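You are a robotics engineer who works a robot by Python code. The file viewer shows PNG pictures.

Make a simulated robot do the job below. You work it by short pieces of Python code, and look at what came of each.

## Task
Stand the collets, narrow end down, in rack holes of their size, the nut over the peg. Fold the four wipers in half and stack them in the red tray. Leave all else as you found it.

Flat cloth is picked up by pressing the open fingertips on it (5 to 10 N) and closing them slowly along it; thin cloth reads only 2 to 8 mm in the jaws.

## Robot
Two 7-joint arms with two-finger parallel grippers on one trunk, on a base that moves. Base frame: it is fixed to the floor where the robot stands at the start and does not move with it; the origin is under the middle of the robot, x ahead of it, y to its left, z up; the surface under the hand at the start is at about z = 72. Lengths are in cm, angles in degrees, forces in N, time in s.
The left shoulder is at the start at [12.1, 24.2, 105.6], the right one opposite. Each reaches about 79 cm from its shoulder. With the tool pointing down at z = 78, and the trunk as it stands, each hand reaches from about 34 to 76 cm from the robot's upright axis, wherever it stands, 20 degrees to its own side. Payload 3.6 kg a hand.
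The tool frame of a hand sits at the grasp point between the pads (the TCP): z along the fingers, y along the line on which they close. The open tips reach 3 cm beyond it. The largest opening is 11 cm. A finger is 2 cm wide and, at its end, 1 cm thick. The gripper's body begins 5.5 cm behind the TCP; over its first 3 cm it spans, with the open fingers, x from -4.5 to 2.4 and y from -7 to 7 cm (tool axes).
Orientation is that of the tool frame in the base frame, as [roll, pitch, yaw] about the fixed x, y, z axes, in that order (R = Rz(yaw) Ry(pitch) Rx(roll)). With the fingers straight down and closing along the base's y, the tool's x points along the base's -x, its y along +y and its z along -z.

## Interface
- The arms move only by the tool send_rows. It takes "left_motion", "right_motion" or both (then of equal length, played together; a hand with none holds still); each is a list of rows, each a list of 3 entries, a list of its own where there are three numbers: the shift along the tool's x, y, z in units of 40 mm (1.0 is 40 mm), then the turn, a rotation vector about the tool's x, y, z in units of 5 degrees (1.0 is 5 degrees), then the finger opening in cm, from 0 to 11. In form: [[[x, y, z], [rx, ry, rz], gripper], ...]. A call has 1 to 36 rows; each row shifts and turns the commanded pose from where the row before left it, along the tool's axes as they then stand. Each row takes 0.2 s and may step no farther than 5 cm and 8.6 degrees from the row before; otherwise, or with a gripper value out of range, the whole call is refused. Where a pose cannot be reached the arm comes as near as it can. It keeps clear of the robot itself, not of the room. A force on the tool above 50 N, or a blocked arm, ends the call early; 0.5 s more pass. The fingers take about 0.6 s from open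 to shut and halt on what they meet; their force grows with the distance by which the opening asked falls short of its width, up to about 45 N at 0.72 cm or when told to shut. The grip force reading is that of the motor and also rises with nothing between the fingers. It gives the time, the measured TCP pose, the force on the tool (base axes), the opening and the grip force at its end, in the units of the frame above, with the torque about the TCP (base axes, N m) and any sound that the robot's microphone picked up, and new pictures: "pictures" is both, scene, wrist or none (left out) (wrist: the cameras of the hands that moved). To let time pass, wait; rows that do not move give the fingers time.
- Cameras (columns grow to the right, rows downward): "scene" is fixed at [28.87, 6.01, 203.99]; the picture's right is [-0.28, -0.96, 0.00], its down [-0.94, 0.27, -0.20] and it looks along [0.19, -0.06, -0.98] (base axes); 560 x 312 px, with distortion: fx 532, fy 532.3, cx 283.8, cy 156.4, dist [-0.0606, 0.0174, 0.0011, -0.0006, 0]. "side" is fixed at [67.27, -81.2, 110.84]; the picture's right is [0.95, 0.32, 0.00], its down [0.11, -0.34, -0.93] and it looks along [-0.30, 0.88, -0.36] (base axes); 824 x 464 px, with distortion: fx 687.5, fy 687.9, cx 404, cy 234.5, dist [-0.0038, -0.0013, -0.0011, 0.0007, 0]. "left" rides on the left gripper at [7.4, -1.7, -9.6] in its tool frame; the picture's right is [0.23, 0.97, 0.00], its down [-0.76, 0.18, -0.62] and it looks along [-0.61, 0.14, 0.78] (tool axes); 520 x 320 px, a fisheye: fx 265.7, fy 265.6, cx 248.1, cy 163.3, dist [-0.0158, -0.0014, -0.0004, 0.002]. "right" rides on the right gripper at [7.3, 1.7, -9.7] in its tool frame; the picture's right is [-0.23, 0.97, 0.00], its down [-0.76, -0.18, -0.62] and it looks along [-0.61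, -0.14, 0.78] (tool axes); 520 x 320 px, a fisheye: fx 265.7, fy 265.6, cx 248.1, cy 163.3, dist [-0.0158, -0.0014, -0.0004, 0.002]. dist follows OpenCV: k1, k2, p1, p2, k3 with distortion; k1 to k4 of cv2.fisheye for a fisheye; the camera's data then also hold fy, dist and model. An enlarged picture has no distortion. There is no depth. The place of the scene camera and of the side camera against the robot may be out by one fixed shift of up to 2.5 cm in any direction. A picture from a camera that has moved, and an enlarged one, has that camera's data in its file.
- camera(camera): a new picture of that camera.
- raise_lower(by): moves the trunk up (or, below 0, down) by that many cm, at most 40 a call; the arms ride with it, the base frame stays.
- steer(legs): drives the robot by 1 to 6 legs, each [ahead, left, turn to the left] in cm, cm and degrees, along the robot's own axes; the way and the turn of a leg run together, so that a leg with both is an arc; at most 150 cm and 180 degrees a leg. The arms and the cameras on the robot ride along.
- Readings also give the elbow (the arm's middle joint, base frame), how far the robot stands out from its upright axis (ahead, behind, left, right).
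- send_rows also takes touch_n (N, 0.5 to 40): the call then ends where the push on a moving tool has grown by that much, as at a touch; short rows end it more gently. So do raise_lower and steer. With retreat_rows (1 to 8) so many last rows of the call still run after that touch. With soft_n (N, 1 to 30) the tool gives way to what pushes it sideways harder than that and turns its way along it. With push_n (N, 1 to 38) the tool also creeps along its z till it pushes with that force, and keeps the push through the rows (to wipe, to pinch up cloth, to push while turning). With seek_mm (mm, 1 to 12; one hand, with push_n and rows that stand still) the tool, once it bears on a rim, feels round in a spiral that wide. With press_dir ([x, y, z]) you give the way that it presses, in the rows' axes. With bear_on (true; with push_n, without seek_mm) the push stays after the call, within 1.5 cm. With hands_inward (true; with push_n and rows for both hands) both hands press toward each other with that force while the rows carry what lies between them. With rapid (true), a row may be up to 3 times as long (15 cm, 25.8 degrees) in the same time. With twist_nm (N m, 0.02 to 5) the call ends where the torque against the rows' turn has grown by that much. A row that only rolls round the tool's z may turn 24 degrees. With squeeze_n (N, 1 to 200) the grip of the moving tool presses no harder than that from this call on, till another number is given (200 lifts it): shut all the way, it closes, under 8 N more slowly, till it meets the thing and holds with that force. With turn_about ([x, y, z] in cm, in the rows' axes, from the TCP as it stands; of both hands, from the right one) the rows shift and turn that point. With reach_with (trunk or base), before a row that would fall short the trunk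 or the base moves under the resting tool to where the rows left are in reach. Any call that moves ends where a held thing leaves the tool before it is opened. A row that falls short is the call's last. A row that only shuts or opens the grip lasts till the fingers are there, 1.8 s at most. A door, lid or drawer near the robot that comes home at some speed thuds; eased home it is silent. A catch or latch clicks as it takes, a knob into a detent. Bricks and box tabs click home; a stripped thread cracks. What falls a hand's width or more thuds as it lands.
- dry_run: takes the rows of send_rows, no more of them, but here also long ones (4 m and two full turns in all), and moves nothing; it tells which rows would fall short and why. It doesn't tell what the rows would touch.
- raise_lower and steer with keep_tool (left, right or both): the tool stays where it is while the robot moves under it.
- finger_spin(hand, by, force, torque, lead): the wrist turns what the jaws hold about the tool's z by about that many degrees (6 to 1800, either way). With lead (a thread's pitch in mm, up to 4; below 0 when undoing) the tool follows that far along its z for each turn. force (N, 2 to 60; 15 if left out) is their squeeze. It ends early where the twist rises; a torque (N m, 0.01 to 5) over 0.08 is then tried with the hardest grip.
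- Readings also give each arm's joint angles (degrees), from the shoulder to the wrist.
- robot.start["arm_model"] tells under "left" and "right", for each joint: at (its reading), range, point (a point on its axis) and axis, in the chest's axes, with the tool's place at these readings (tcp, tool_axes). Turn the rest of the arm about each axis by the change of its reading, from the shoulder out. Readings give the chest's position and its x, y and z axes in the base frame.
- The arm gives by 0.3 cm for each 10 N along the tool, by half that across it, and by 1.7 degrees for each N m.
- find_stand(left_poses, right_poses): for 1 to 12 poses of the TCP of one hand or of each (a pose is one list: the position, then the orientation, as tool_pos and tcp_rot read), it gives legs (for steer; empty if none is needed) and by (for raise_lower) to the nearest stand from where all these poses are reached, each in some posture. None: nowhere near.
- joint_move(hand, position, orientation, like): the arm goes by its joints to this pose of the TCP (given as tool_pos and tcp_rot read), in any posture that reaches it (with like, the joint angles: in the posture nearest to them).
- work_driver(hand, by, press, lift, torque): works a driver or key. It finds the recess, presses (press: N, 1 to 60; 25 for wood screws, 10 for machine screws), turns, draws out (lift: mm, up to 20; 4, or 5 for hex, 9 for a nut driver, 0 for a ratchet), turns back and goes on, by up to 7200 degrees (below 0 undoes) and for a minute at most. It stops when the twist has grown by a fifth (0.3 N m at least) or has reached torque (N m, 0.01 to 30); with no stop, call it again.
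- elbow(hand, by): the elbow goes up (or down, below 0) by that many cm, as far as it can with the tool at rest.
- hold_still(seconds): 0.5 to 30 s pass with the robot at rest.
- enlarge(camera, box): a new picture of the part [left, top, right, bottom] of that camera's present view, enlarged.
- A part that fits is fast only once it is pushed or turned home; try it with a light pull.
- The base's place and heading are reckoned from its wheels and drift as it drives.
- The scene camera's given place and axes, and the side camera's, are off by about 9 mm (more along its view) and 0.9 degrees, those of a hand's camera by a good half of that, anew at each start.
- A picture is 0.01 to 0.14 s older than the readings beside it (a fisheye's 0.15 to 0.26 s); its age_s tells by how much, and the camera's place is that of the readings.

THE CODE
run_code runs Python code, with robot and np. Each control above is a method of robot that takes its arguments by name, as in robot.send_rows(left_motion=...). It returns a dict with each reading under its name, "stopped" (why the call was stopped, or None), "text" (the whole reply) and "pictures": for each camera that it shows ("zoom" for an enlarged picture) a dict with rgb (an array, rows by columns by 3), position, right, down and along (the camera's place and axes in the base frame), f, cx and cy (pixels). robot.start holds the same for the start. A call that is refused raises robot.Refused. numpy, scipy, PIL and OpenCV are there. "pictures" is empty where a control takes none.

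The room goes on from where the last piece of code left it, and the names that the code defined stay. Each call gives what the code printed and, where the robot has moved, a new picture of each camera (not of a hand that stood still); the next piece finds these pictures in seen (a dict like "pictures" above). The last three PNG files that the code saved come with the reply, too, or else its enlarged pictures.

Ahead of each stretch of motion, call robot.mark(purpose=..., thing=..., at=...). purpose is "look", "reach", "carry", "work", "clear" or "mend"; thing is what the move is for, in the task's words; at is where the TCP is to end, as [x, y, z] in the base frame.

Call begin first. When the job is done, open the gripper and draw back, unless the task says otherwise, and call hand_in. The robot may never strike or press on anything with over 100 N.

Request:
begin()

```text
The code runs in /workdir/runs/start0.
t: 0.0
left_tool_pos: [48.45, 16.99, 90.5]
left_tcp_rot: [179.8, -0.3, 179.6]
left_wrist_force: [0.0, 0.0, 0.0]
left_moment: [0.0, 0.0, 0.0]
left_grip_width: 11.0
left_grasp_force: 0.0
left_joint angles: [107.3, 42.8, -83.6, 114.7, 134.0, -118.8, 112.0]
left_elbow: [36.89, 43.29, 106.29]
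right_tool_pos: [38.03, -16.02, 92.71]
right_tcp_rot: [179.6, 0.3, -180.0]
right_wrist_force: [0.0, 0.0, 0.0]
right_moment: [0.0, 0.0, 0.0]
right_grip_width: 11.0
right_grasp_force: 0.0
right_joint angles: [107.1, 45.8, -76.3, 136.5, -122.1, 122.8, -130.9]
right_elbow: [35.79, -44.59, 106.6]
trunk travel left (down, up): [-17.4, 58.9]
robot x, y, heading: [-0.25, 0.27, 0.2]
stands out: [54.0, 27.0, 50.0, 51.0]
chest position: [10.22, 0.01, 106.11]
chest axes: [[0.9593, 0.0, -0.2825], [0.0, 1.0, 0.0], [0.2825, 0.0, 0.9593]]
at 0 s; pictures: scene, right, left, side
```

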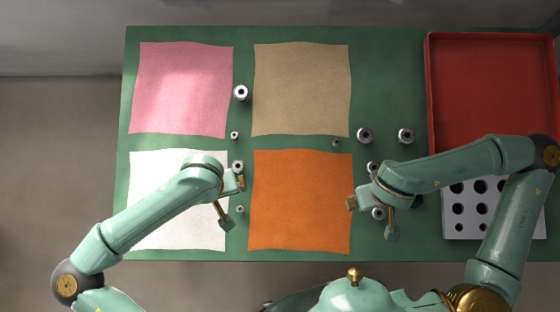

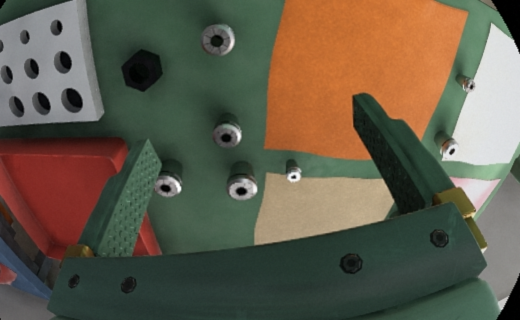

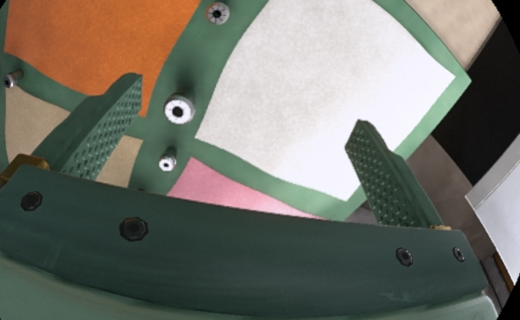

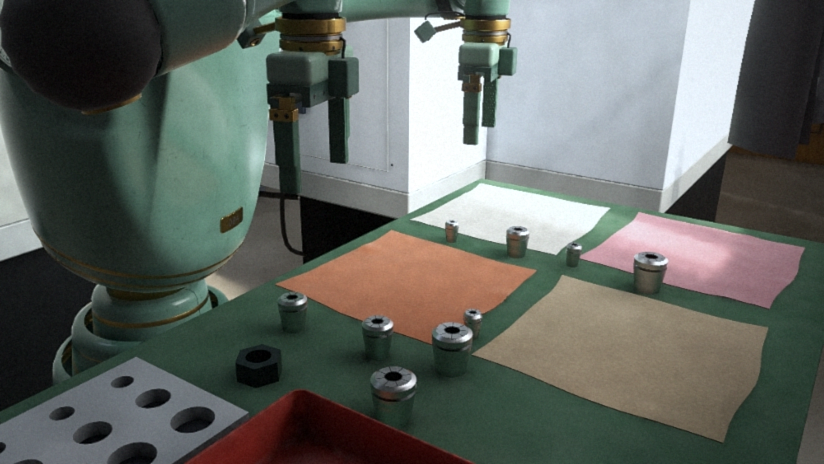

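```python
import cv2, os
from PIL import Image
print(robot.start.keys())
for k,v in robot.start['pictures'].items():
    print(k, {a:(b if a!='rgb' else b.shape) for a,b in v.items()})
print(robot.start['arm_model'])
r=robot.enlarge(camera='scene', box=[340,100,560,260])
print(r.keys())
print({a:(b if a!='rgb' else b.shape) for a,b in r['pictures']['zoom'].items()})
r=robot.enlarge(camera='side', box=[0,280,520,464])
r=robot.enlarge(camera='right', box=[0,0,320,220])
```

```text
dict_keys(['stopped', 'text', 't', 'left_tool_pos', 'left_tcp_rot', 'left_wrist_force', 'left_moment', 'left_grip_width', 'left_grasp_force', 'left_joint angles', 'left_elbow', 'right_tool_pos', 'right_tcp_rot', 'right_wrist_force', 'right_moment', 'right_grip_width', 'right_grasp_force', 'right_joint angles', 'right_elbow', 'trunk travel left (down, up)', 'robot x, y, heading', 'stands out', 'chest position', 'chest axes', 'pictures', 'arm_model'])
scene {'position': array([ 28.87,   6.01, 203.99]), 'right': array([-0.2768, -0.9609,  0.    ]), 'down': array([-0.9417,  0.2712, -0.1993]), 'along': array([ 0.1915, -0.0552, -0.9799]), 'f': 532.0, 'cx': 283.8, 'cy': 156.4, 'fy': 532.3, 'dist': array([-0.0606,  0.0174,  0.0011, -0.0006,  0.    ]), 'model': 'radial', 'age_s': 0.039, 'rgb': (312, 560, 3)}
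right {'position': array([ 30.83, -14.38, 102.44]), 'right': array([0.2285, 0.9735, 0.0084]), 'down': array([ 0.7576, -0.1832,  0.6264]), 'along': array([ 0.6114, -0.1368, -0.7794]), 'f': 265.7, 'cx': 248.1, 'cy': 163.3, 'fy': 265.6, 'dist': array([-0.0158, -0.0014, -0.0004,  0.002 ]), 'model': 'fisheye', 'age_s': 0.232, 'rgb': (320, 520, 3)}
left {'position': array([ 41.01,  15.29, 100.18]), 'right': array([-0.2199,  0.9755,  0.0048]), 'down': array([0.7655, 0.1695, 0.6208]), 'along': array([ 0.6047,  0.1402, -0.784 ]), 'f': 265.7, 'cx': 248.1, 'cy': 163.3, 'fy': 265.6, 'dist': array([-0.0158, -0.0014, -0.0004,  0.002 ]), 'model': 'fisheye', 'age_s': 0.198, 'rgb': (320, 520, 3)}
side {'position': array([ 67.27, -81.2 , 110.84]), 'right': array([0.9486, 0.3166, 0.    ]), 'down': array([ 0.1142, -0.3421, -0.9327]), 'along': array([-0.2953,  0.8847, -0.3607]), 'f': 687.5, 'cx': 404.0, 'cy': 234.5, 'fy': 687.9, 'dist': array([-0.0038, -0.0013, -0.0011,  0.0007,  0.    ]), 'model': 'radial', 'age_s': 0.05, 'rgb': (464, 824, 3)}
{'left': {'at': [107.34, 42.83, -83.62, 114.73, 133.97, -118.77, 111.97], 'range': [[-66.0, 170.0], [-23.0, 147.0], [-147.0, 147.0], [2.0, 144.0], [-164.0, 164.0], [-164.0, 164.0], [-172.0, 172.0]], 'point': [[1.92, 17.37, 0.01], [1.92, 24.17, 0.01], [8.47, 30.53, 2.06], [25.54, 43.26, 7.74], [30.57, 35.44, 10.43], [35.71, 16.91, 14.11], [37.24, 16.93, 8.83]], 'axis': [[0.0, -1.0, 0.0], [-0.2986, 0.0, 0.9544], [-0.6999, -0.6798, -0.219], [0.3688, -0.0815, -0.9259], [-0.2627, 0.9464, -0.1879], [-0.9088, 0.3275, 0.2585], [-0.2785, -0.0036, 0.9604]], 'slides': [False, False, False, False, False, False, False], 'tcp': [41.0, 16.98, -4.14], 'tool_axes': [[-0.9604, 0.0067, -0.2785], [0.0054, 1.0, 0.0053], [0.2785, 0.0036, -0.9604]]}, 'right': {'at': [107.08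, 45.8, -76.32, 136.53, -122.15, 122.81, -130.89], 'range': [[-66.0, 170.0], [-23.0, 147.0], [-147.0, 147.0], [2.0, 144.0], [-164.0, 164.0], [-164.0, 164.0], [-172.0, 172.0]], 'point': [[1.92, -17.37, 0.01], [1.92, -24.17, 0.01], [8.16, -30.88, 1.93], [24.45, -44.56, 7.67], [26.37, -35.48, 10.36], [24.93, -16.16, 13.25], [26.52, -16.13, 7.98]], 'axis': [[0.0, -1.0, 0.0], [0.2944, 0.0, -0.9557], [0.6663, -0.7169, 0.2053], [-0.4481, -0.1649, 0.8786], [-0.0734, 0.9863, 0.1477], [-0.4835, 0.5705, -0.6639], [0.2881, 0.0065, -0.9576]], 'slides': [False, False, False, False, False, False, False], 'tcp': [30.41, -16.04, -4.94], 'tool_axes': [[-0.9576, 0.0006, -0.2881], [-0.0013, 1.0, 0.0064], [0.2881, 0.0065, -0.9576]]}}
dict_keys(['stopped', 'text', '1.92 times; it has an f, cx and cy of its own', 'pictures'])
{'position': array([ 28.87,   6.01, 203.99]), 'right': array([-0.2768, -0.9609,  0.    ]), 'down': array([-0.9417,  0.2712, -0.1993]), 'along': array([ 0.1915, -0.0552, -0.9799]), 'f': 1019.2, 'cx': 0.8, 'cy': 110.1, 'age_s': 0.039, 'rgb': (312, 560, 3)}
at 0 s; pictures: 002_zoom.png, 003_zoom.png, 004_zoom.png
```

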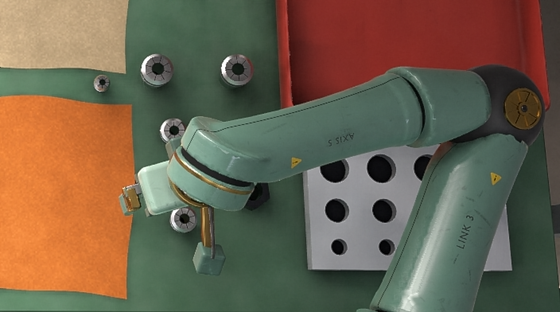

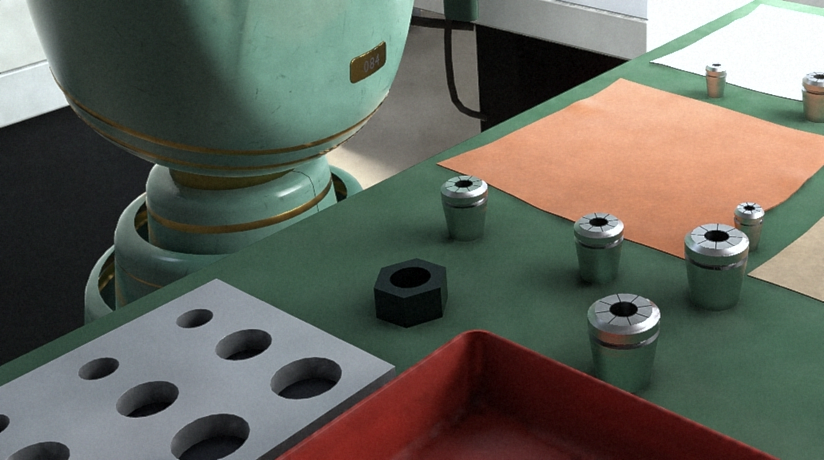

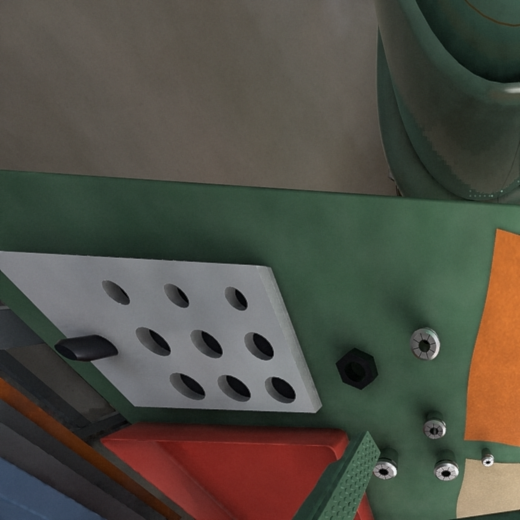

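```python
from scipy.spatial.transform import Rotation as Rot
from scipy.optimize import least_squares
def ray(P,u,v):
    fx=P['f']; fy=P.get('fy',fx)
    m=P.get('model',None); d=P.get('dist',None)
    K=np.array([[fx,0,P['cx']],[0,fy,P['cy']],[0,0,1.]])
    pt=np.array([[[u,v]]],float)
    if m=='fisheye':
        xd=(u-P['cx'])/fx; yd=(v-P['cy'])/fy; td=np.hypot(xd,yd); t=td
        for _ in range(20):
            t=td/(1+d[0]*t**2+d[1]*t**4+d[2]*t**6+d[3]*t**8)
        s=np.sin(t)/max(td,1e-9)
        c=np.array([xd*s,yd*s,np.cos(t)])
    elif d is not None:
        x,y=cv2.undistortPoints(pt,K,np.array(d,float))[0,0]; c=np.array([x,y,1.])
    else:
        c=np.array([(u-P['cx'])/fx,(v-P['cy'])/fy,1.])
    w=c[0]*np.array(P['right'])+c[1]*np.array(P['down'])+c[2]*np.array(P['along'])
    return np.array(P['position'],float), w/np.linalg.norm(w)
def onz(P,u,v,z):
    o,w=ray(P,u,v); return o+w*(z-o[2])/w[2]
def proj(P,X):
    X=np.atleast_2d(np.array(X,float))-np.array(P['position'])
    c=np.stack([X@np.array(P['right']),X@np.array(P['down']),X@np.array(P['along'])],1)
    fx=P['f']; fy=P.get('fy',fx); m=P.get('model',None); d=P.get('dist',None)
    if m=='fisheye':
        rr=np.hypot(c[:,0],c[:,1]); t=np.arctan2(rr,c[:,2]); td=t*(1+d[0]*t**2+d[1]*t**4+d[2]*t**6+d[3]*t**8)
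        x=c[:,0]/np.maximum(rr,1e-9)*td; y=c[:,1]/np.maximum(rr,1e-9)*td
    else:
        x=c[:,0]/c[:,2]; y=c[:,1]/c[:,2]
        if d is not None:
            r2=x*x+y*y; k=1+d[0]*r2+d[1]*r2**2+d[4]*r2**3
            x,y=x*k+2*d[2]*x*y+d[3]*(r2+2*x*x), y*k+d[2]*(r2+2*y*y)+2*d[3]*x*y
    return np.stack([fx*x+P['cx'],fy*y+P['cy']],1)
def tri(obs):
    A=np.zeros((3,3)); b=np.zeros(3); rs=[]
    for P,u,v in obs:
        o,w=ray(P,u,v); M=np.eye(3)-np.outer(w,w); A+=M; b+=M@o; rs.append((o,M))
    X=np.linalg.solve(A,b)
    return X,[round(float(np.linalg.norm(M@(X-o))),2) for o,M in rs]
def zoom(cam,box):
    return robot.enlarge(camera=cam,box=box)['pictures']['zoom']
def save(img,name,s=1):
    if isinstance(img,dict): img=img['rgb']
    im=Image.fromarray(np.ascontiguousarray(img).astype(np.uint8))
    if s!=1: im=im.resize((int(im.width*s),int(im.height*s)),Image.BICUBIC)
    im.save(name)
np.set_printoptions(precision=2,suppress=True,linewidth=150)
S0=robot.start['pictures']
Zs1=zoom('scene',[110,20,370,270]); Zs2=zoom('scene',[330,20,560,170])
Zd1=zoom('side',[400,170,824,400])
save(Zs1,'a.png',2); save(Zs2,'b.png',2); save(Zd1,'c.png',1.5)
```

```text
at 0 s; pictures: a.png, b.png, c.png
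```

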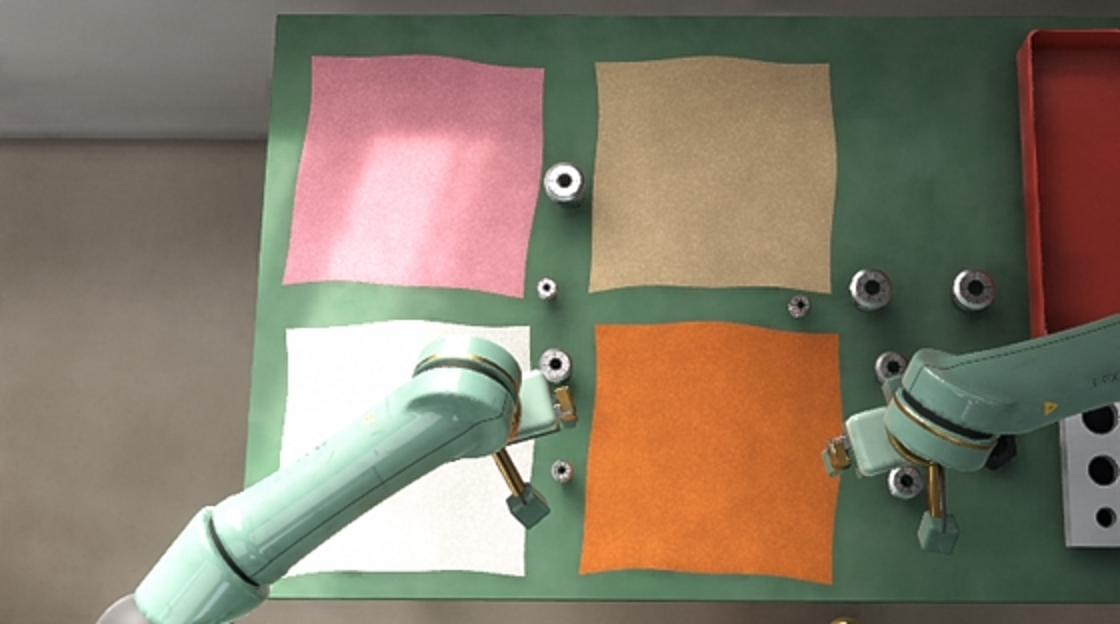

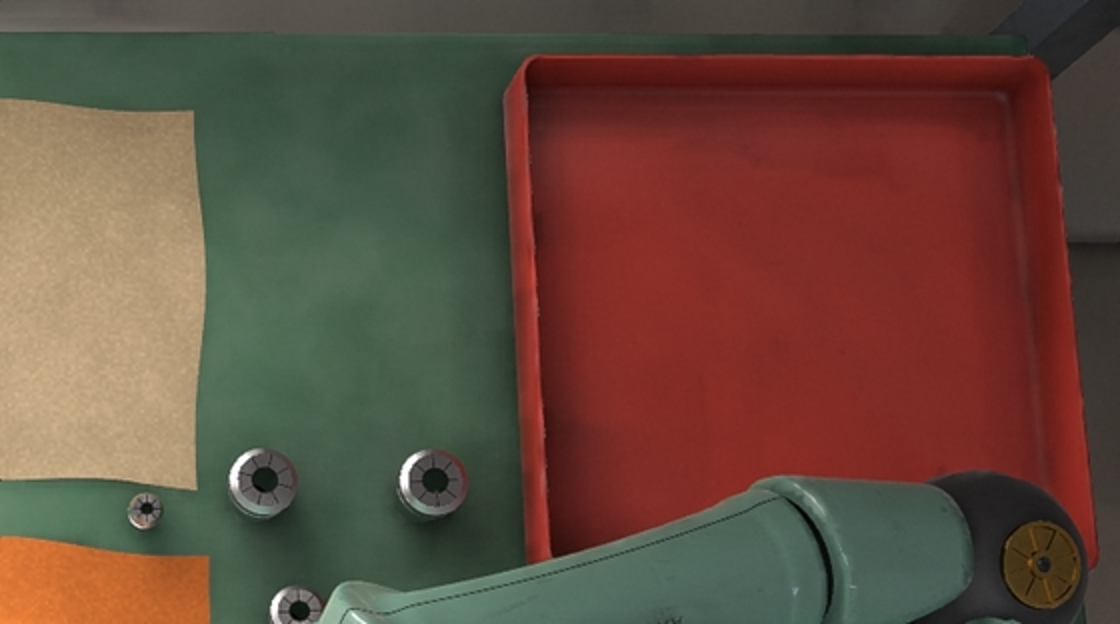

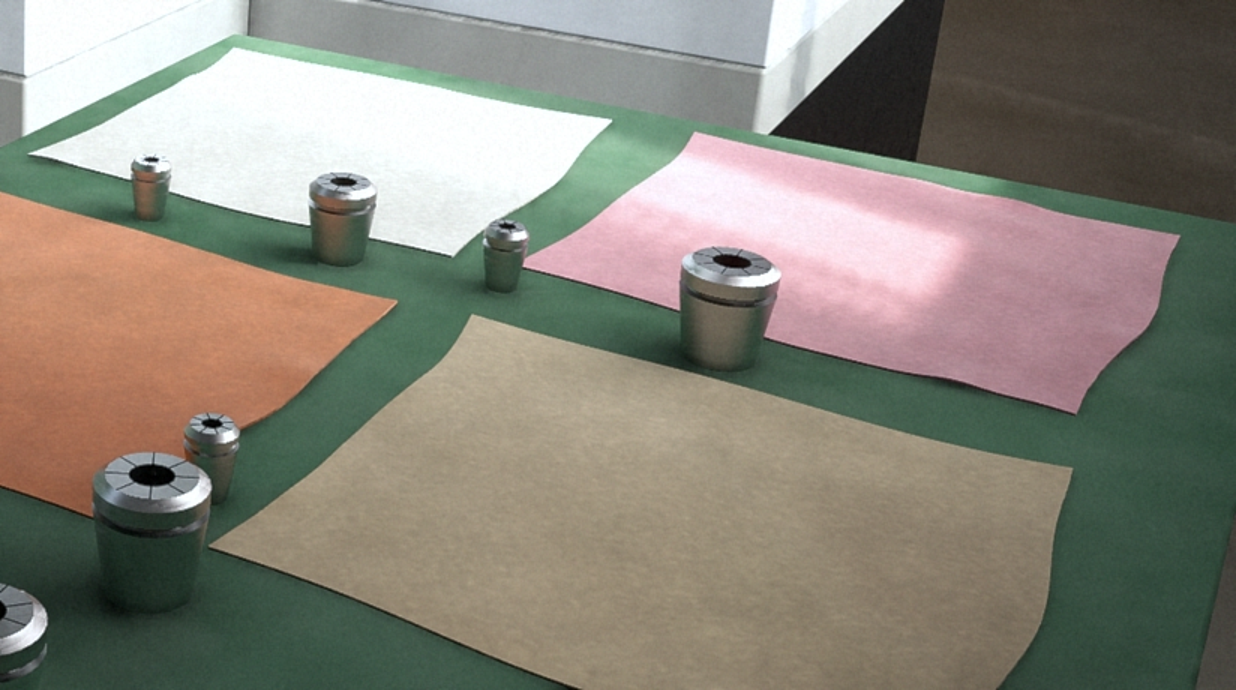

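```python
sc,sd,L0,R0=S0['scene'],S0['side'],S0['left'],S0['right']
obs={
'L1':{'scene':(241,92),'side':(651,256)},
'S1':{'scene':(234.5,135),'side':(574,245),'left':(167,163)},
'M1':{'scene':(238,165.5),'side':(518,229),'left':(178,110),'right':(452,149)},
'S2':{'scene':(240,208.5),'side':(452,222),'left':(218,14),'right':(470,85)},
'S3':{'scene':(336,142),'side':(473,313),'right':(294,177),'left':(8,80)},
'L2':{'scene':(365,134.5),'side':(452,329),'right':(242,190)},
'L3':{'scene':(406.5,134.5),'side':(394,376),'right':(165,187)},
'M2':{'scene':(373.5,166),'side':(378,321),'right':(226.5,137)},
'M3':{'scene':(379,213),'side':(293,297),'right':(217.5,41)},
}
for k,o in obs.items():
    X,e=tri([(S0[c],*uv) for c,uv in o.items()]); print(k,X,e, [ (c,onz(S0[c],*uv,75.4)[:2]) for c,uv in o.items()])
save(R0,'a.png',2.5); save(L0,'b.png',2.5)
```

```text
L1 [71.94  4.56 77.13] [0.44, 0.44] [('scene', array([72.99,  4.58])), ('side', array([71.73,  8.56]))]
S1 [62.17  9.49 75.41] [0.62, 0.5, 0.51] [('scene', array([62.62,  9.05])), ('side', array([61.69,  9.31])), ('left', array([62.23, 10.  ]))]
M1 [54.25 10.64 76.94] [0.59, 0.78, 0.59, 0.87] [('scene', array([54.93, 10.22])), ('side', array([53.33, 13.09])), ('left', array([54.69, 10.88])), ('right', array([56.84, 13.2 ]))]
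S2 [44.26 12.81 76.06] [0.41, 0.92, 0.63, 0.93] [('scene', array([44.58, 12.51])), ('side', array([43.44, 12.93])), ('left', array([44.05, 13.33])), ('right', array([45.66, 14.22]))]
S3 [ 53.7  -14.19  75.9 ] [0.44, 0.92, 1.41, 0.62] [('scene', array([ 53.92, -14.7 ])), ('side', array([ 53.08, -14.64])), ('right', array([ 55.9 , -13.52])), ('left', array([ 53.34, -14.05]))]
L2 [ 53.28 -21.32  77.64] [0.41, 1.06, 1.25] [('scene', array([ 53.75, -22.22])), ('side', array([ 51.8 , -18.87])), ('right', array([ 56.59, -21.09]))]
L3 [ 50.65 -31.28  77.43] [0.35, 1.01, 1.28] [('scene', array([ 50.89, -32.22])), ('side', array([ 48.96, -29.29])), ('right', array([ 53.51, -31.93]))]
M2 [ 45.39 -21.15  76.95] [0.31, 1.09, 1.27] [('scene', array([ 45.57, -21.79])), ('side', array([ 43.78, -19.69])), ('right', array([ 47.43, -20.74]))]
M3 [ 34.45 -19.03  76.74] [0.37, 1.0, 1.37] [('scene', array([ 34.2 , -19.51])), ('side', array([ 32.41, -17.37])), ('right', array([ 35.86, -18.51]))]
at 0 s; pictures: a.png, b.png
```

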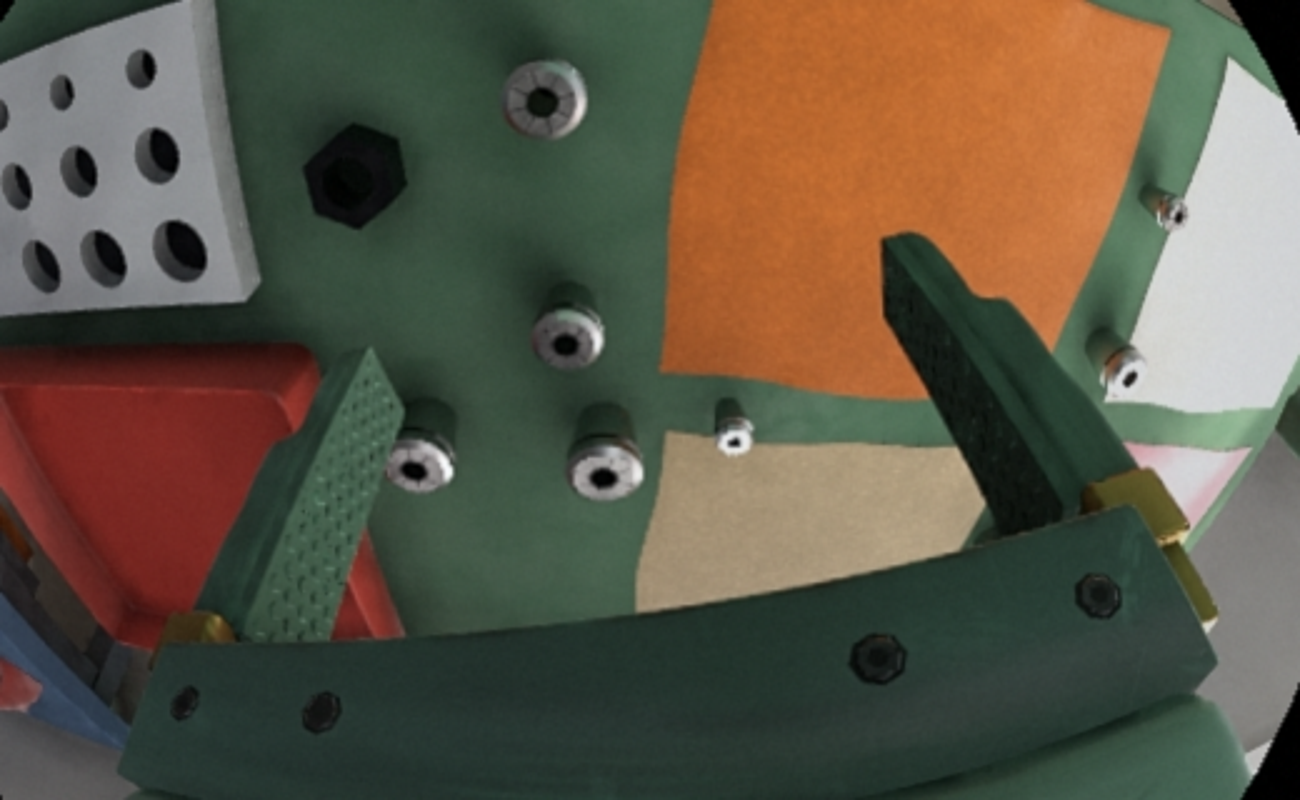

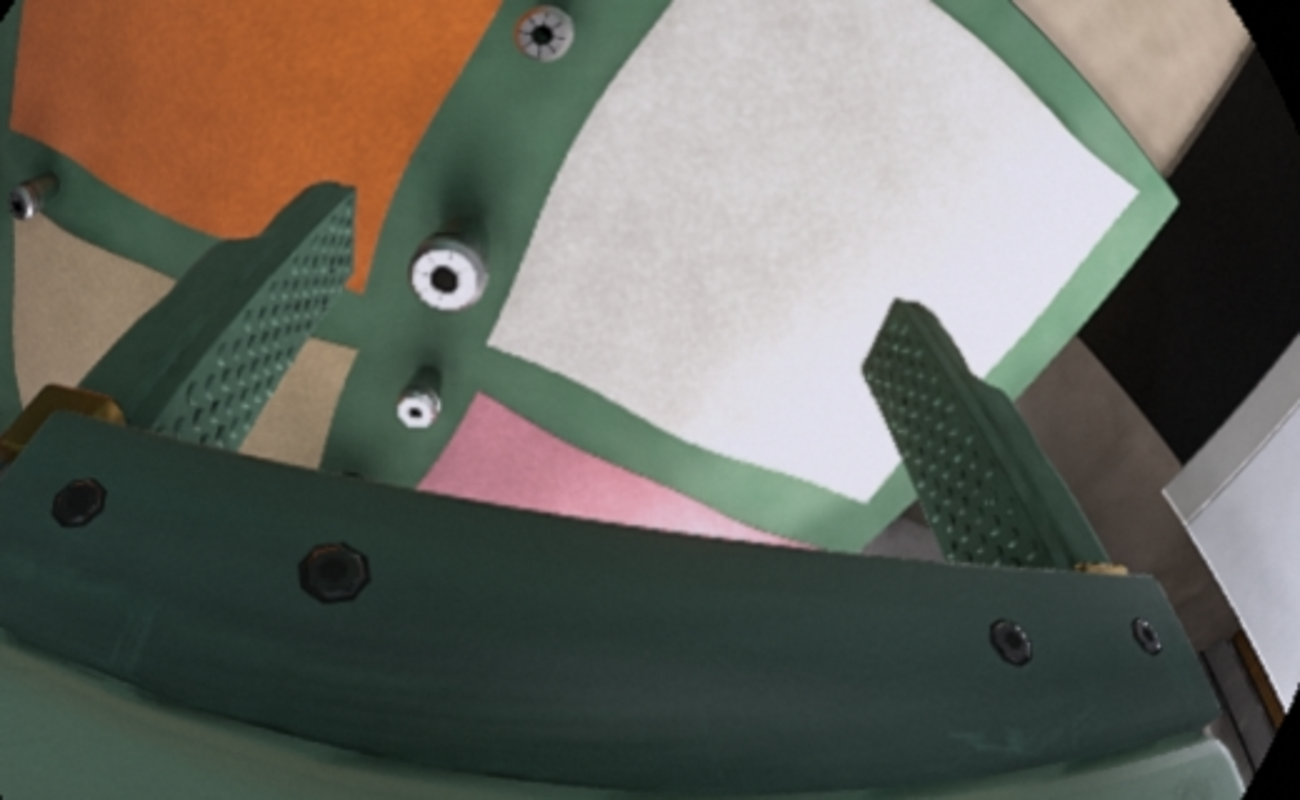

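```python
def zoom_at(cam,u,v,h):
    W,H={'scene':(560,312),'side':(824,464),'left':(520,320),'right':(520,320)}[cam]
    b=[max(0,u-h),max(0,v-h),min(W,u+h),min(H,v+h)]
    return zoom(cam,[int(round(x)) for x in b])
ZZ={}
for k,o in obs.items():
    for c,uv in o.items():
        ZZ[k,c]=zoom_at(c,*uv,24)
print({a:(b if a!='rgb' else b.shape) for a,b in ZZ['M3','right'].items()})
print({a:(b if a!='rgb' else b.shape) for a,b in ZZ['M3','side'].items()})
def bore(P,u,v,R=30,frac=0.5):
    g=cv2.GaussianBlur(P['rgb'].astype(np.float32).mean(2),(0,0),1.0)
    H,W=g.shape; yy,xx=np.mgrid[:H,:W]
    m=(xx-u)**2+(yy-v)**2<R*R
    gg=cv2.GaussianBlur(g,(0,0),2.5); gm=np.where(m,gg,1e3)
    j,i=np.unravel_index(gm.argmin(),gm.shape)
    return i,j
tiles=[];cent={}
for (k,c),P in ZZ.items():
    o,w=ray(S0[c],*obs[k][c]); u,v=proj(P,o+w*50)[0]
    im=cv2.getRectSubPix(P['rgb'],(160,160),(u,v)).copy()
    cent[k,c]=(u,v)
    cv2.drawMarker(im,(80,80),(255,0,0),cv2.MARKER_CROSS,8,1)
    cv2.putText(im,k+c,(2,12),0,0.45,(255,255,0),1)
    tiles.append(im)
def mosaic(tiles,n):
    t=list(tiles)
    while len(t)%n: t.append(np.zeros_like(t[0]))
    return np.vstack([np.hstack(t[i:i+n]) for i in range(0,len(t),n)])
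save(mosaic(tiles,8),'a.png',1.1)
```

```text
{'position': array([ 30.83, -14.38, 102.44]), 'right': array([0.23, 0.97, 0.01]), 'down': array([ 0.76, -0.18,  0.63]), 'along': array([ 0.61, -0.14, -0.78]), 'f': 1939.8, 'cx': 508.7, 'cy': 1246.4, 'age_s': 0.232, 'rgb': (520, 520, 3)}
{'position': array([ 67.27, -81.2 , 110.84]), 'right': array([0.95, 0.32, 0.  ]), 'down': array([ 0.11, -0.34, -0.93]), 'along': array([-0.3 ,  0.88, -0.36]), 'f': 6570.8, 'cx': 1473.4, 'cy': -367.9, 'age_s': 0.05, 'rgb': (460, 824, 3)}
at 0 s; pictures: a.png
```

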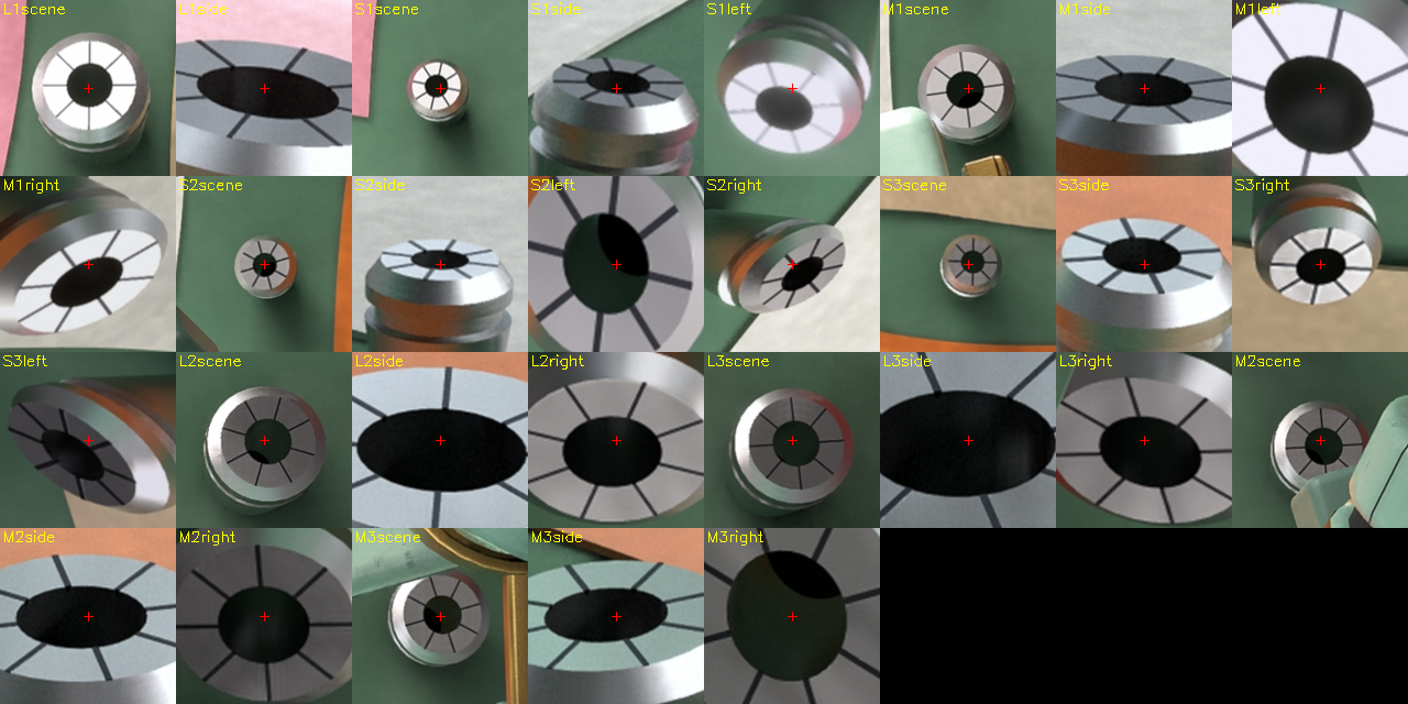

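```python
offs={('L1','scene'):(1,-3),('L1','side'):(4,4),('S1','scene'):(-4,-2),('S1','side'):(1,-6),('S1','left'):(-8,20),
('M1','scene'):(-3,1),('M1','side'):(-1,1),('M1','left'):(-1,16),('M1','right'):(-1,18),('S2','scene'):(0,1),('S2','side'):(0,-4.5),('S2','left'):(-10,-1),('S2','right'):(10,9),
('S3','scene'):(5,-2),('S3','side'):(-2,-9),('S3','right'):(0,3),('S3','left'):(-15,14),('L2','scene'):(4,1),('L2','side'):(2,10),('L2','right'):(-4,11),
('L3','scene'):(3,3),('L3','side'):(-8,3),('L3','right'):(6,12),('M2','scene'):(3,6),('M2','side'):(-7,1),('M2','right'):(-1,8),('M3','scene'):(2,-2),('M3','side'):(-10,-1),('M3','right'):(-5,0)}
def camdir(P,u,v):
    o,w=ray(P,u,v); M=np.array([P['right'],P['down'],P['along']]); c=np.linalg.solve(M.T,w); return c/np.linalg.norm(c)
OB=[]  # (point, camera, pose id, direction in camera axes)
for (k,c),d in offs.items():
    u,v=cent[k,c]; OB.append((k,c,0,camdir(ZZ[k,c],u+d[0]/1.1,v+d[1]/1.1)))
# corners: (near/far, left/right as seen by the robot)
cobs={
'pink_FL':{'scene':(141,41.5),'side':(805,247)},'pink_FR':{'scene':(233.5,46),'side':(770,308)},
'pink_NL':{'scene':(128,134),'side':(638,212)},'pink_NR':{'scene':(225,138.5),'side':(580,257),'left':(192,157)},
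'tan_FL':{'scene':(254.5,44),'side':(768,327)},'tan_FR':{'scene':(349,45),'side':(723,441)},
'tan_NL':{'scene':(251.5,137),'side':(562,274),'left':(143,140)},'tan_NR':{'scene':(349,137.5),'side':(472,355),'right':(266,172.5)},
'or_FL':{'scene':(254,149.5),'side':(536,269),'left':(146,117)},'or_FR':{'scene':(352,153.5),'right':(264.5,149),'left':(4,52)},
'or_NL':{'scene':(247.5,249),'side':(391,231),'right':(468,12)},'or_NR':{'scene':(349.5,254.5),'side':(277,283)},
'wh_FL':{'scene':(130,151),'side':(610,208),'left':(346,201)},'wh_FR':{'scene':(227,150),'side':(556,254),'left':(195,138),'right':(442,160)},
'wh_NL':{'side':(480,183),'left':(455,76)},'wh_NR':{'scene':(225,251),'side':(410,220),'right':(491,23)},
}
tiles=[];keys=[]
for k,o in cobs.items():
    for c,uv in o.items():
        P=zoom_at(c,*uv,30); ZZ[k,c]=P
        oo,w=ray(S0[c],*uv); u,v=proj(P,oo+w*50)[0]; cent[k,c]=(u,v)
        im=cv2.getRectSubPix(P['rgb'],(120,120),(u,v)).copy()
        cv2.drawMarker(im,(60,60),(0,0,255),cv2.MARKER_CROSS,8,1)
        cv2.putText(im,k+c[:2],(2,12),0,0.4,(255,255,0),1); tiles.append(im); keys.append((k,c))
save(mosaic(tiles,10),'a.png',1.25)
Zr=zoom('right',[0,0,190,140]); save(Zr,'b.png',2)
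Zsr=zoom('side',[0,335,300,464]); save(Zsr,'c.png',1.5)
```

```text
at 0 s; pictures: a.png, b.png, c.png
```

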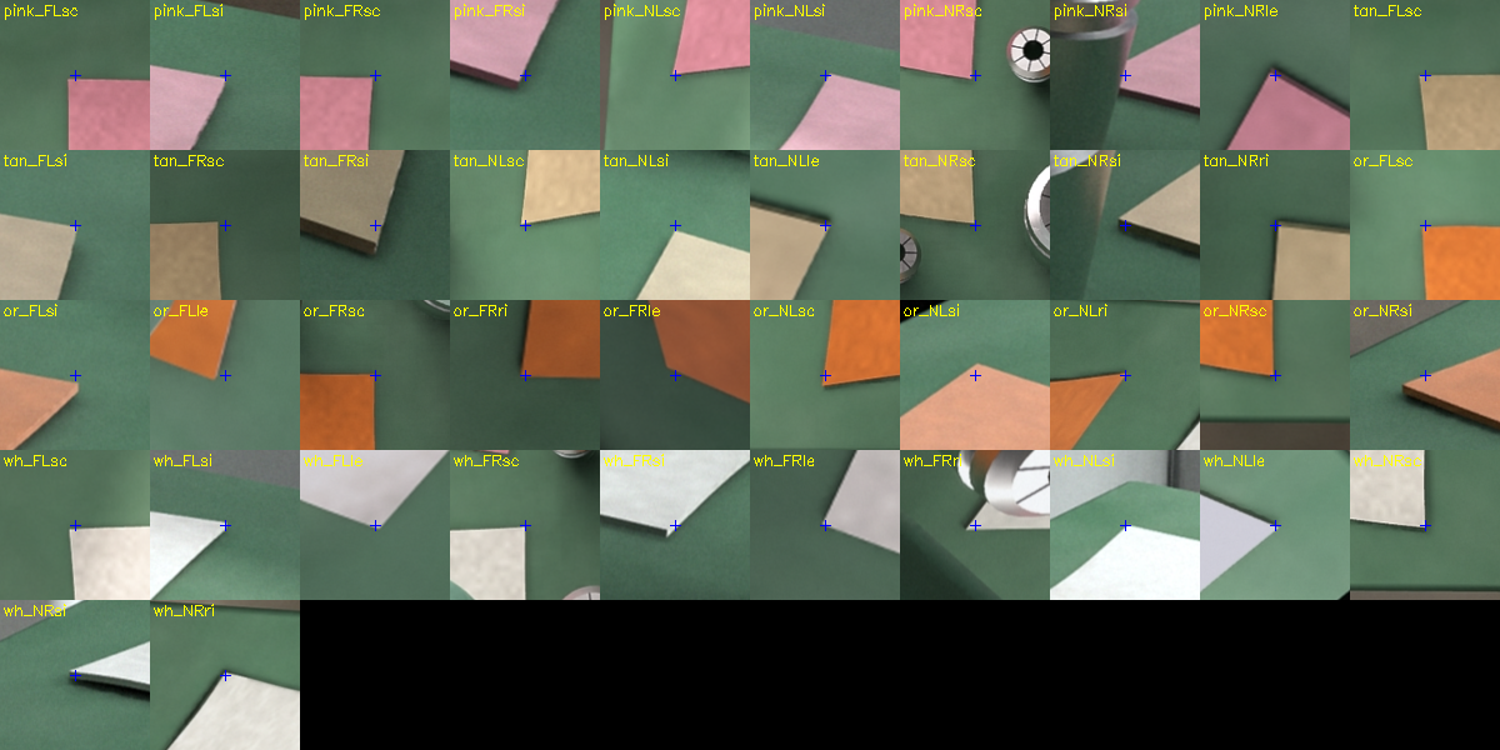

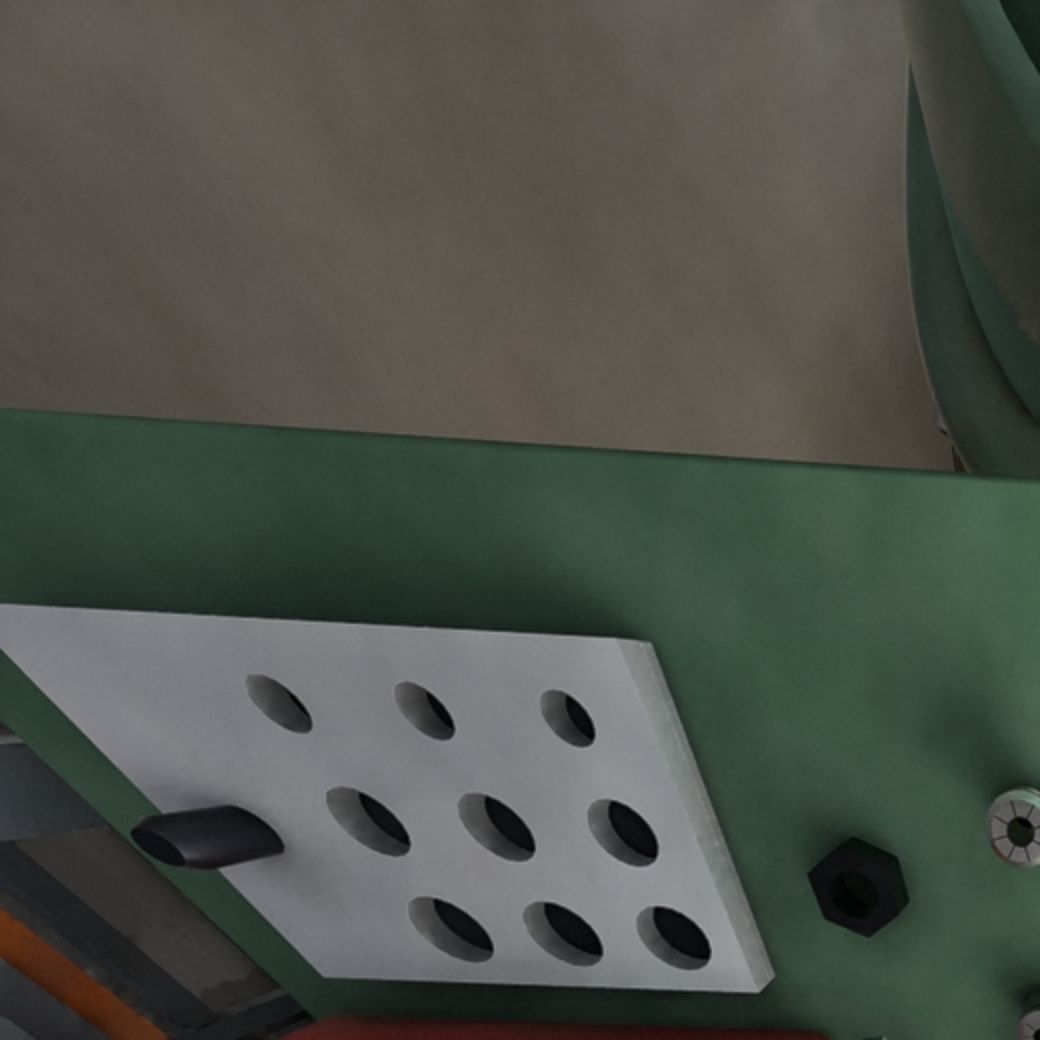

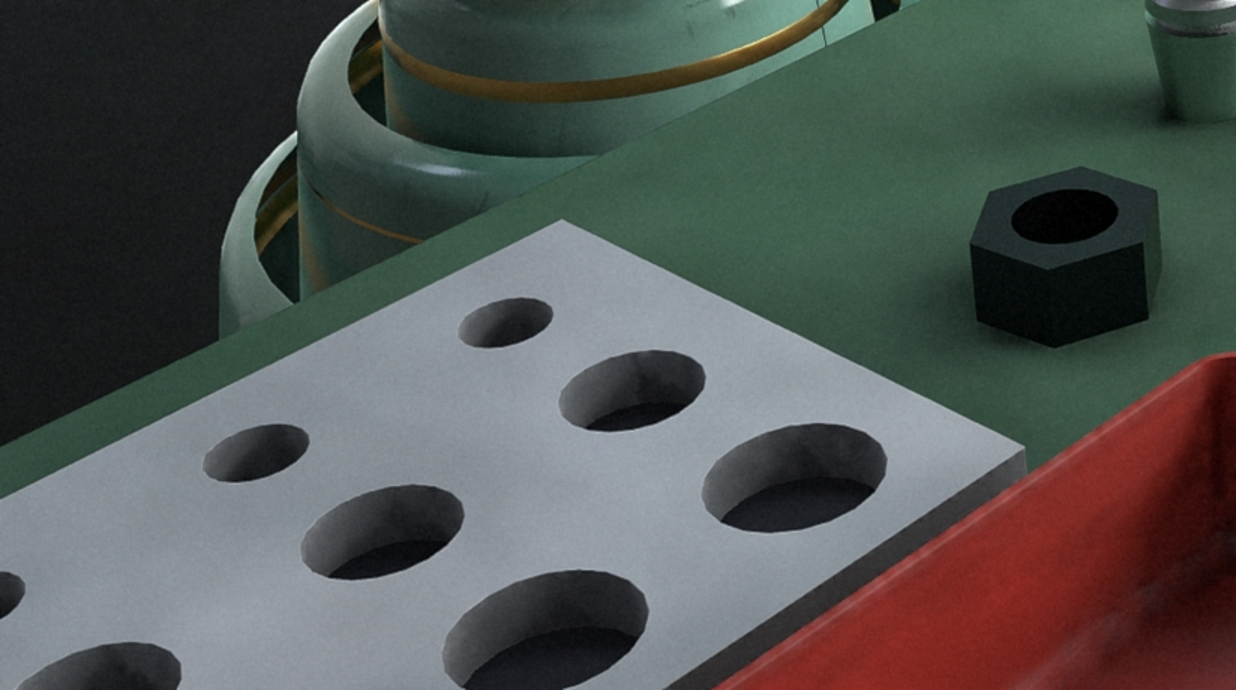

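```python
co=[(-6,5),(0,3),(-2,3),(-6,6),(0,-1),(4,-1),(-3,4),None,(-2,2),(-5,0),
(0,3),(-7,-2),(1,20),(-3,-1),(1,7),(3,2),(-1,-3),(-5,-6),(3,3),(-3,2),
(3,8),(-9,4),(-2,0),(-1,1),(-7,-8),(-1,10),(2,-11),(1,-1),(-2,-1),(-21,10),
(-5,4),(3,-2),(4,2),(0,4),(-7,5),(-1,-1),(-8,4),(4,1),(1,3),(-1,2),(-4,-3),(0,0)]
OB=OB[:len(offs)]
for (k,c),d in zip(keys,co):
    if d is None: continue
    u,v=cent[k,c]; OB.append((k,c,0,camdir(ZZ[k,c],u+d[0]/1.25,v+d[1]/1.25)))
for k,uv in dict(hs1=(568,718),hs2=(425,711),hm1=(623,832),hm2=(497,827),hl1=(674,938),rNL=(618,638),rFL=(758,992),nut=(855,893)).items():
    OB.append((k,'right',0,camdir(Zr,uv[0]/2-.25,uv[1]/2-.25)))
for k,uv in dict(hs1=(505,322),hs2=(256,453),hm1=(632,390),hm2=(383,532),hl1=(794,478),rNL=(562,219),rFL=(1025,448),nut=(1064,216)).items():
    OB.append((k,'side',0,camdir(Zsr,uv[0]/1.5-.17,uv[1]/1.5-.17)))
Zk=zoom('scene',[430,165,560,250]); save(Zk,'a.png',2)
```

```text
at 0 s; pictures: a.png
```

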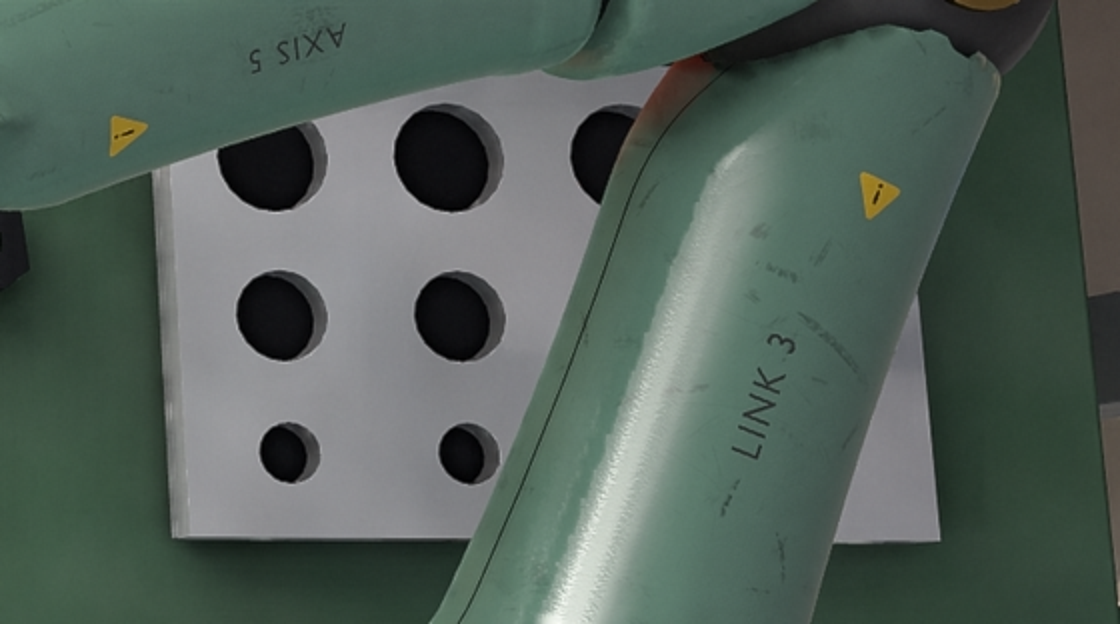

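```python
for k,uv in dict(hs1=(290,452.5),hs2=(470,453.5),hm1=(282,315.5),hm2=(460,316.5),hl1=(272,156.5),rNL=(189,537)).items():
    OB.append((k,'scene',0,camdir(Zk,uv[0]/2-.25,uv[1]/2-.25)))
def axes(P): 
    M=np.array([P['right'],P['down'],P['along']]).T
    return Rot.from_matrix(M).as_matrix()
POSE={(c,0):(np.array(S0[c]['position']),axes(S0[c])) for c in S0}
cams=['scene','side','left','right']
def bundle(OB,verbose=True):
    names=sorted({o[0] for o in OB})
    X0=[]
    for n in names:
        A=np.zeros((3,3));b=np.zeros(3)
        for k,c,i,d in OB:
            if k==n:
                p,M=POSE[c,i]; w=M@d; Q=np.eye(3)-np.outer(w,w); A+=Q; b+=Q@p
        A[2,2]+=1e-4; b[2]+=1e-4*74
        X0.append(np.linalg.solve(A,b))
    hp=sorted({(c,i) for k,c,i,d in OB if c in('left','right')})
    nC=len(cams)*6; 
    x0=np.concatenate([np.zeros(nC+3),[73,4,3.4,2.75,1.8],np.zeros(3*len(hp)),np.ravel(X0)])
    def unpack(x):
        return x[:nC].reshape(-1,6),x[nC:nC+3],x[nC+3:nC+8],x[nC+8:nC+8+3*len(hp)].reshape(-1,3),x[nC+8+3*len(hp):].reshape(-1,3)
    def res(x):
        C,sh,h,E,X=unpack(x); r=[]
        Rc=[Rot.from_rotvec(np.radians(C[j,3:])).as_matrix() for j in range(4)]
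        for k,c,i,d in OB:
            j=cams.index(c); p,M=POSE[c,i]
            p2=p+M@C[j,:3]+(sh if j<2 else E[hp.index((c,i))]); M2=M@Rc[j]
            v=M2.T@(X[names.index(k)]-p2); v/=np.linalg.norm(v)
            r+=list((v-d)/(0.0006 if j<2 else 0.0015))
        for j in range(4):
            s=1 if j<2 else 0.55
            r+=list(C[j,:3]/(s*np.array([.45,.45,.8])))+list(C[j,3:]/(s*0.55))
        r+=list(sh/1.2)+list(E.ravel()/0.2)
        for n,p in zip(names,X):
            if '_' in n: r.append((p[2]-h[0]-0.15)/0.08)
            elif n[0] in 'LMS' and len(n)==2: r.append((p[2]-h[0]-h['LMS'.index(n[0])+1])/0.04)
            elif n[0] in 'hr': r.append((p[2]-h[0]-h[4])/0.04)
        return np.array(r)
    s=least_squares(res,x0,loss='soft_l1',f_scale=2)
    C,sh,h,E,X=unpack(s.x)
    if verbose:
        print('cost',s.cost,'shift',sh,'h',h); print(C); print(dict(zip(hp,E)))
        rr=s.fun[:3*len(OB)].reshape(-1,3); print([(o[0],o[1],o[2],round(float(np.linalg.norm(q)),1)) for o,q in zip(OB,rr) if np.linalg.norm(q)>2])
    return dict(zip(names,X)),C,sh,h,dict(zip(hp,E))
PT,CC,SH,HH,EE=bundle(OB)
for k,v in PT.items(): print(k,v)
```

```text
cost 12.064680082861209 shift [0.6  0.56 0.45] h [72.93  4.55  3.96  3.12  2.15]
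[[ 0.26  0.21  0.22 -0.08 -0.25 -0.3 ]
 [ 0.44 -0.22  0.25 -0.14  0.15 -0.35]
 [ 0.01  0.41  0.35  0.05 -0.15 -0.25]
 [-0.18 -0.4  -0.27  0.19 -0.33  0.11]]
{('left', 0): array([0.23, 0.05, 0.08]), ('right', 0): array([-0.25, -0.06, -0.09])}
[]
L1 [72.76  5.58 77.49]
L2 [ 53.76 -20.96  77.48]
L3 [ 50.94 -30.78  77.48]
M1 [54.91 11.22 76.89]
M2 [ 45.64 -20.66  76.89]
M3 [ 34.65 -18.52  76.89]
S1 [62.9  10.12 76.05]
S2 [44.76 13.35 76.05]
S3 [ 54.27 -13.86  76.05]
hl1 [ 35.62 -39.25  75.07]
hm1 [ 30.44 -37.74  75.08]
hm2 [ 28.81 -43.5   75.08]
hs1 [ 26.06 -36.48  75.09]
hs2 [ 24.42 -42.24  75.09]
nut [ 35.74 -28.23  75.06]
or_FL [58.51  6.47 73.12]
or_FR [ 50.92 -17.09  73.07]
or_NL [34.78 14.44 73.08]
or_NR [27.16 -9.14 73.09]
pink_FL [94.94 27.86 73.08]
pink_FR [86.91  4.39 73.07]
pink_NL [71.3  36.23 73.08]
pink_NR [63.27 12.85 73.1 ]
rFL [ 39.66 -36.79  75.08]
rNL [ 24.35 -32.35  75.08]
tan_FL [86.03 -0.96 73.13]
tan_FR [ 79.2  -24.86  73.06]
tan_NL [61.98  6.2  73.06]
tan_NR [ 55.16 -17.66  73.06]
wh_FL [66.68 36.92 73.07]
wh_FR [60.24 12.96 73.06]
wh_NL [42.51 43.5  73.09]
wh_NR [36.09 19.75 73.09]
at 0 s; pictures: none, as the robot has not moved
```

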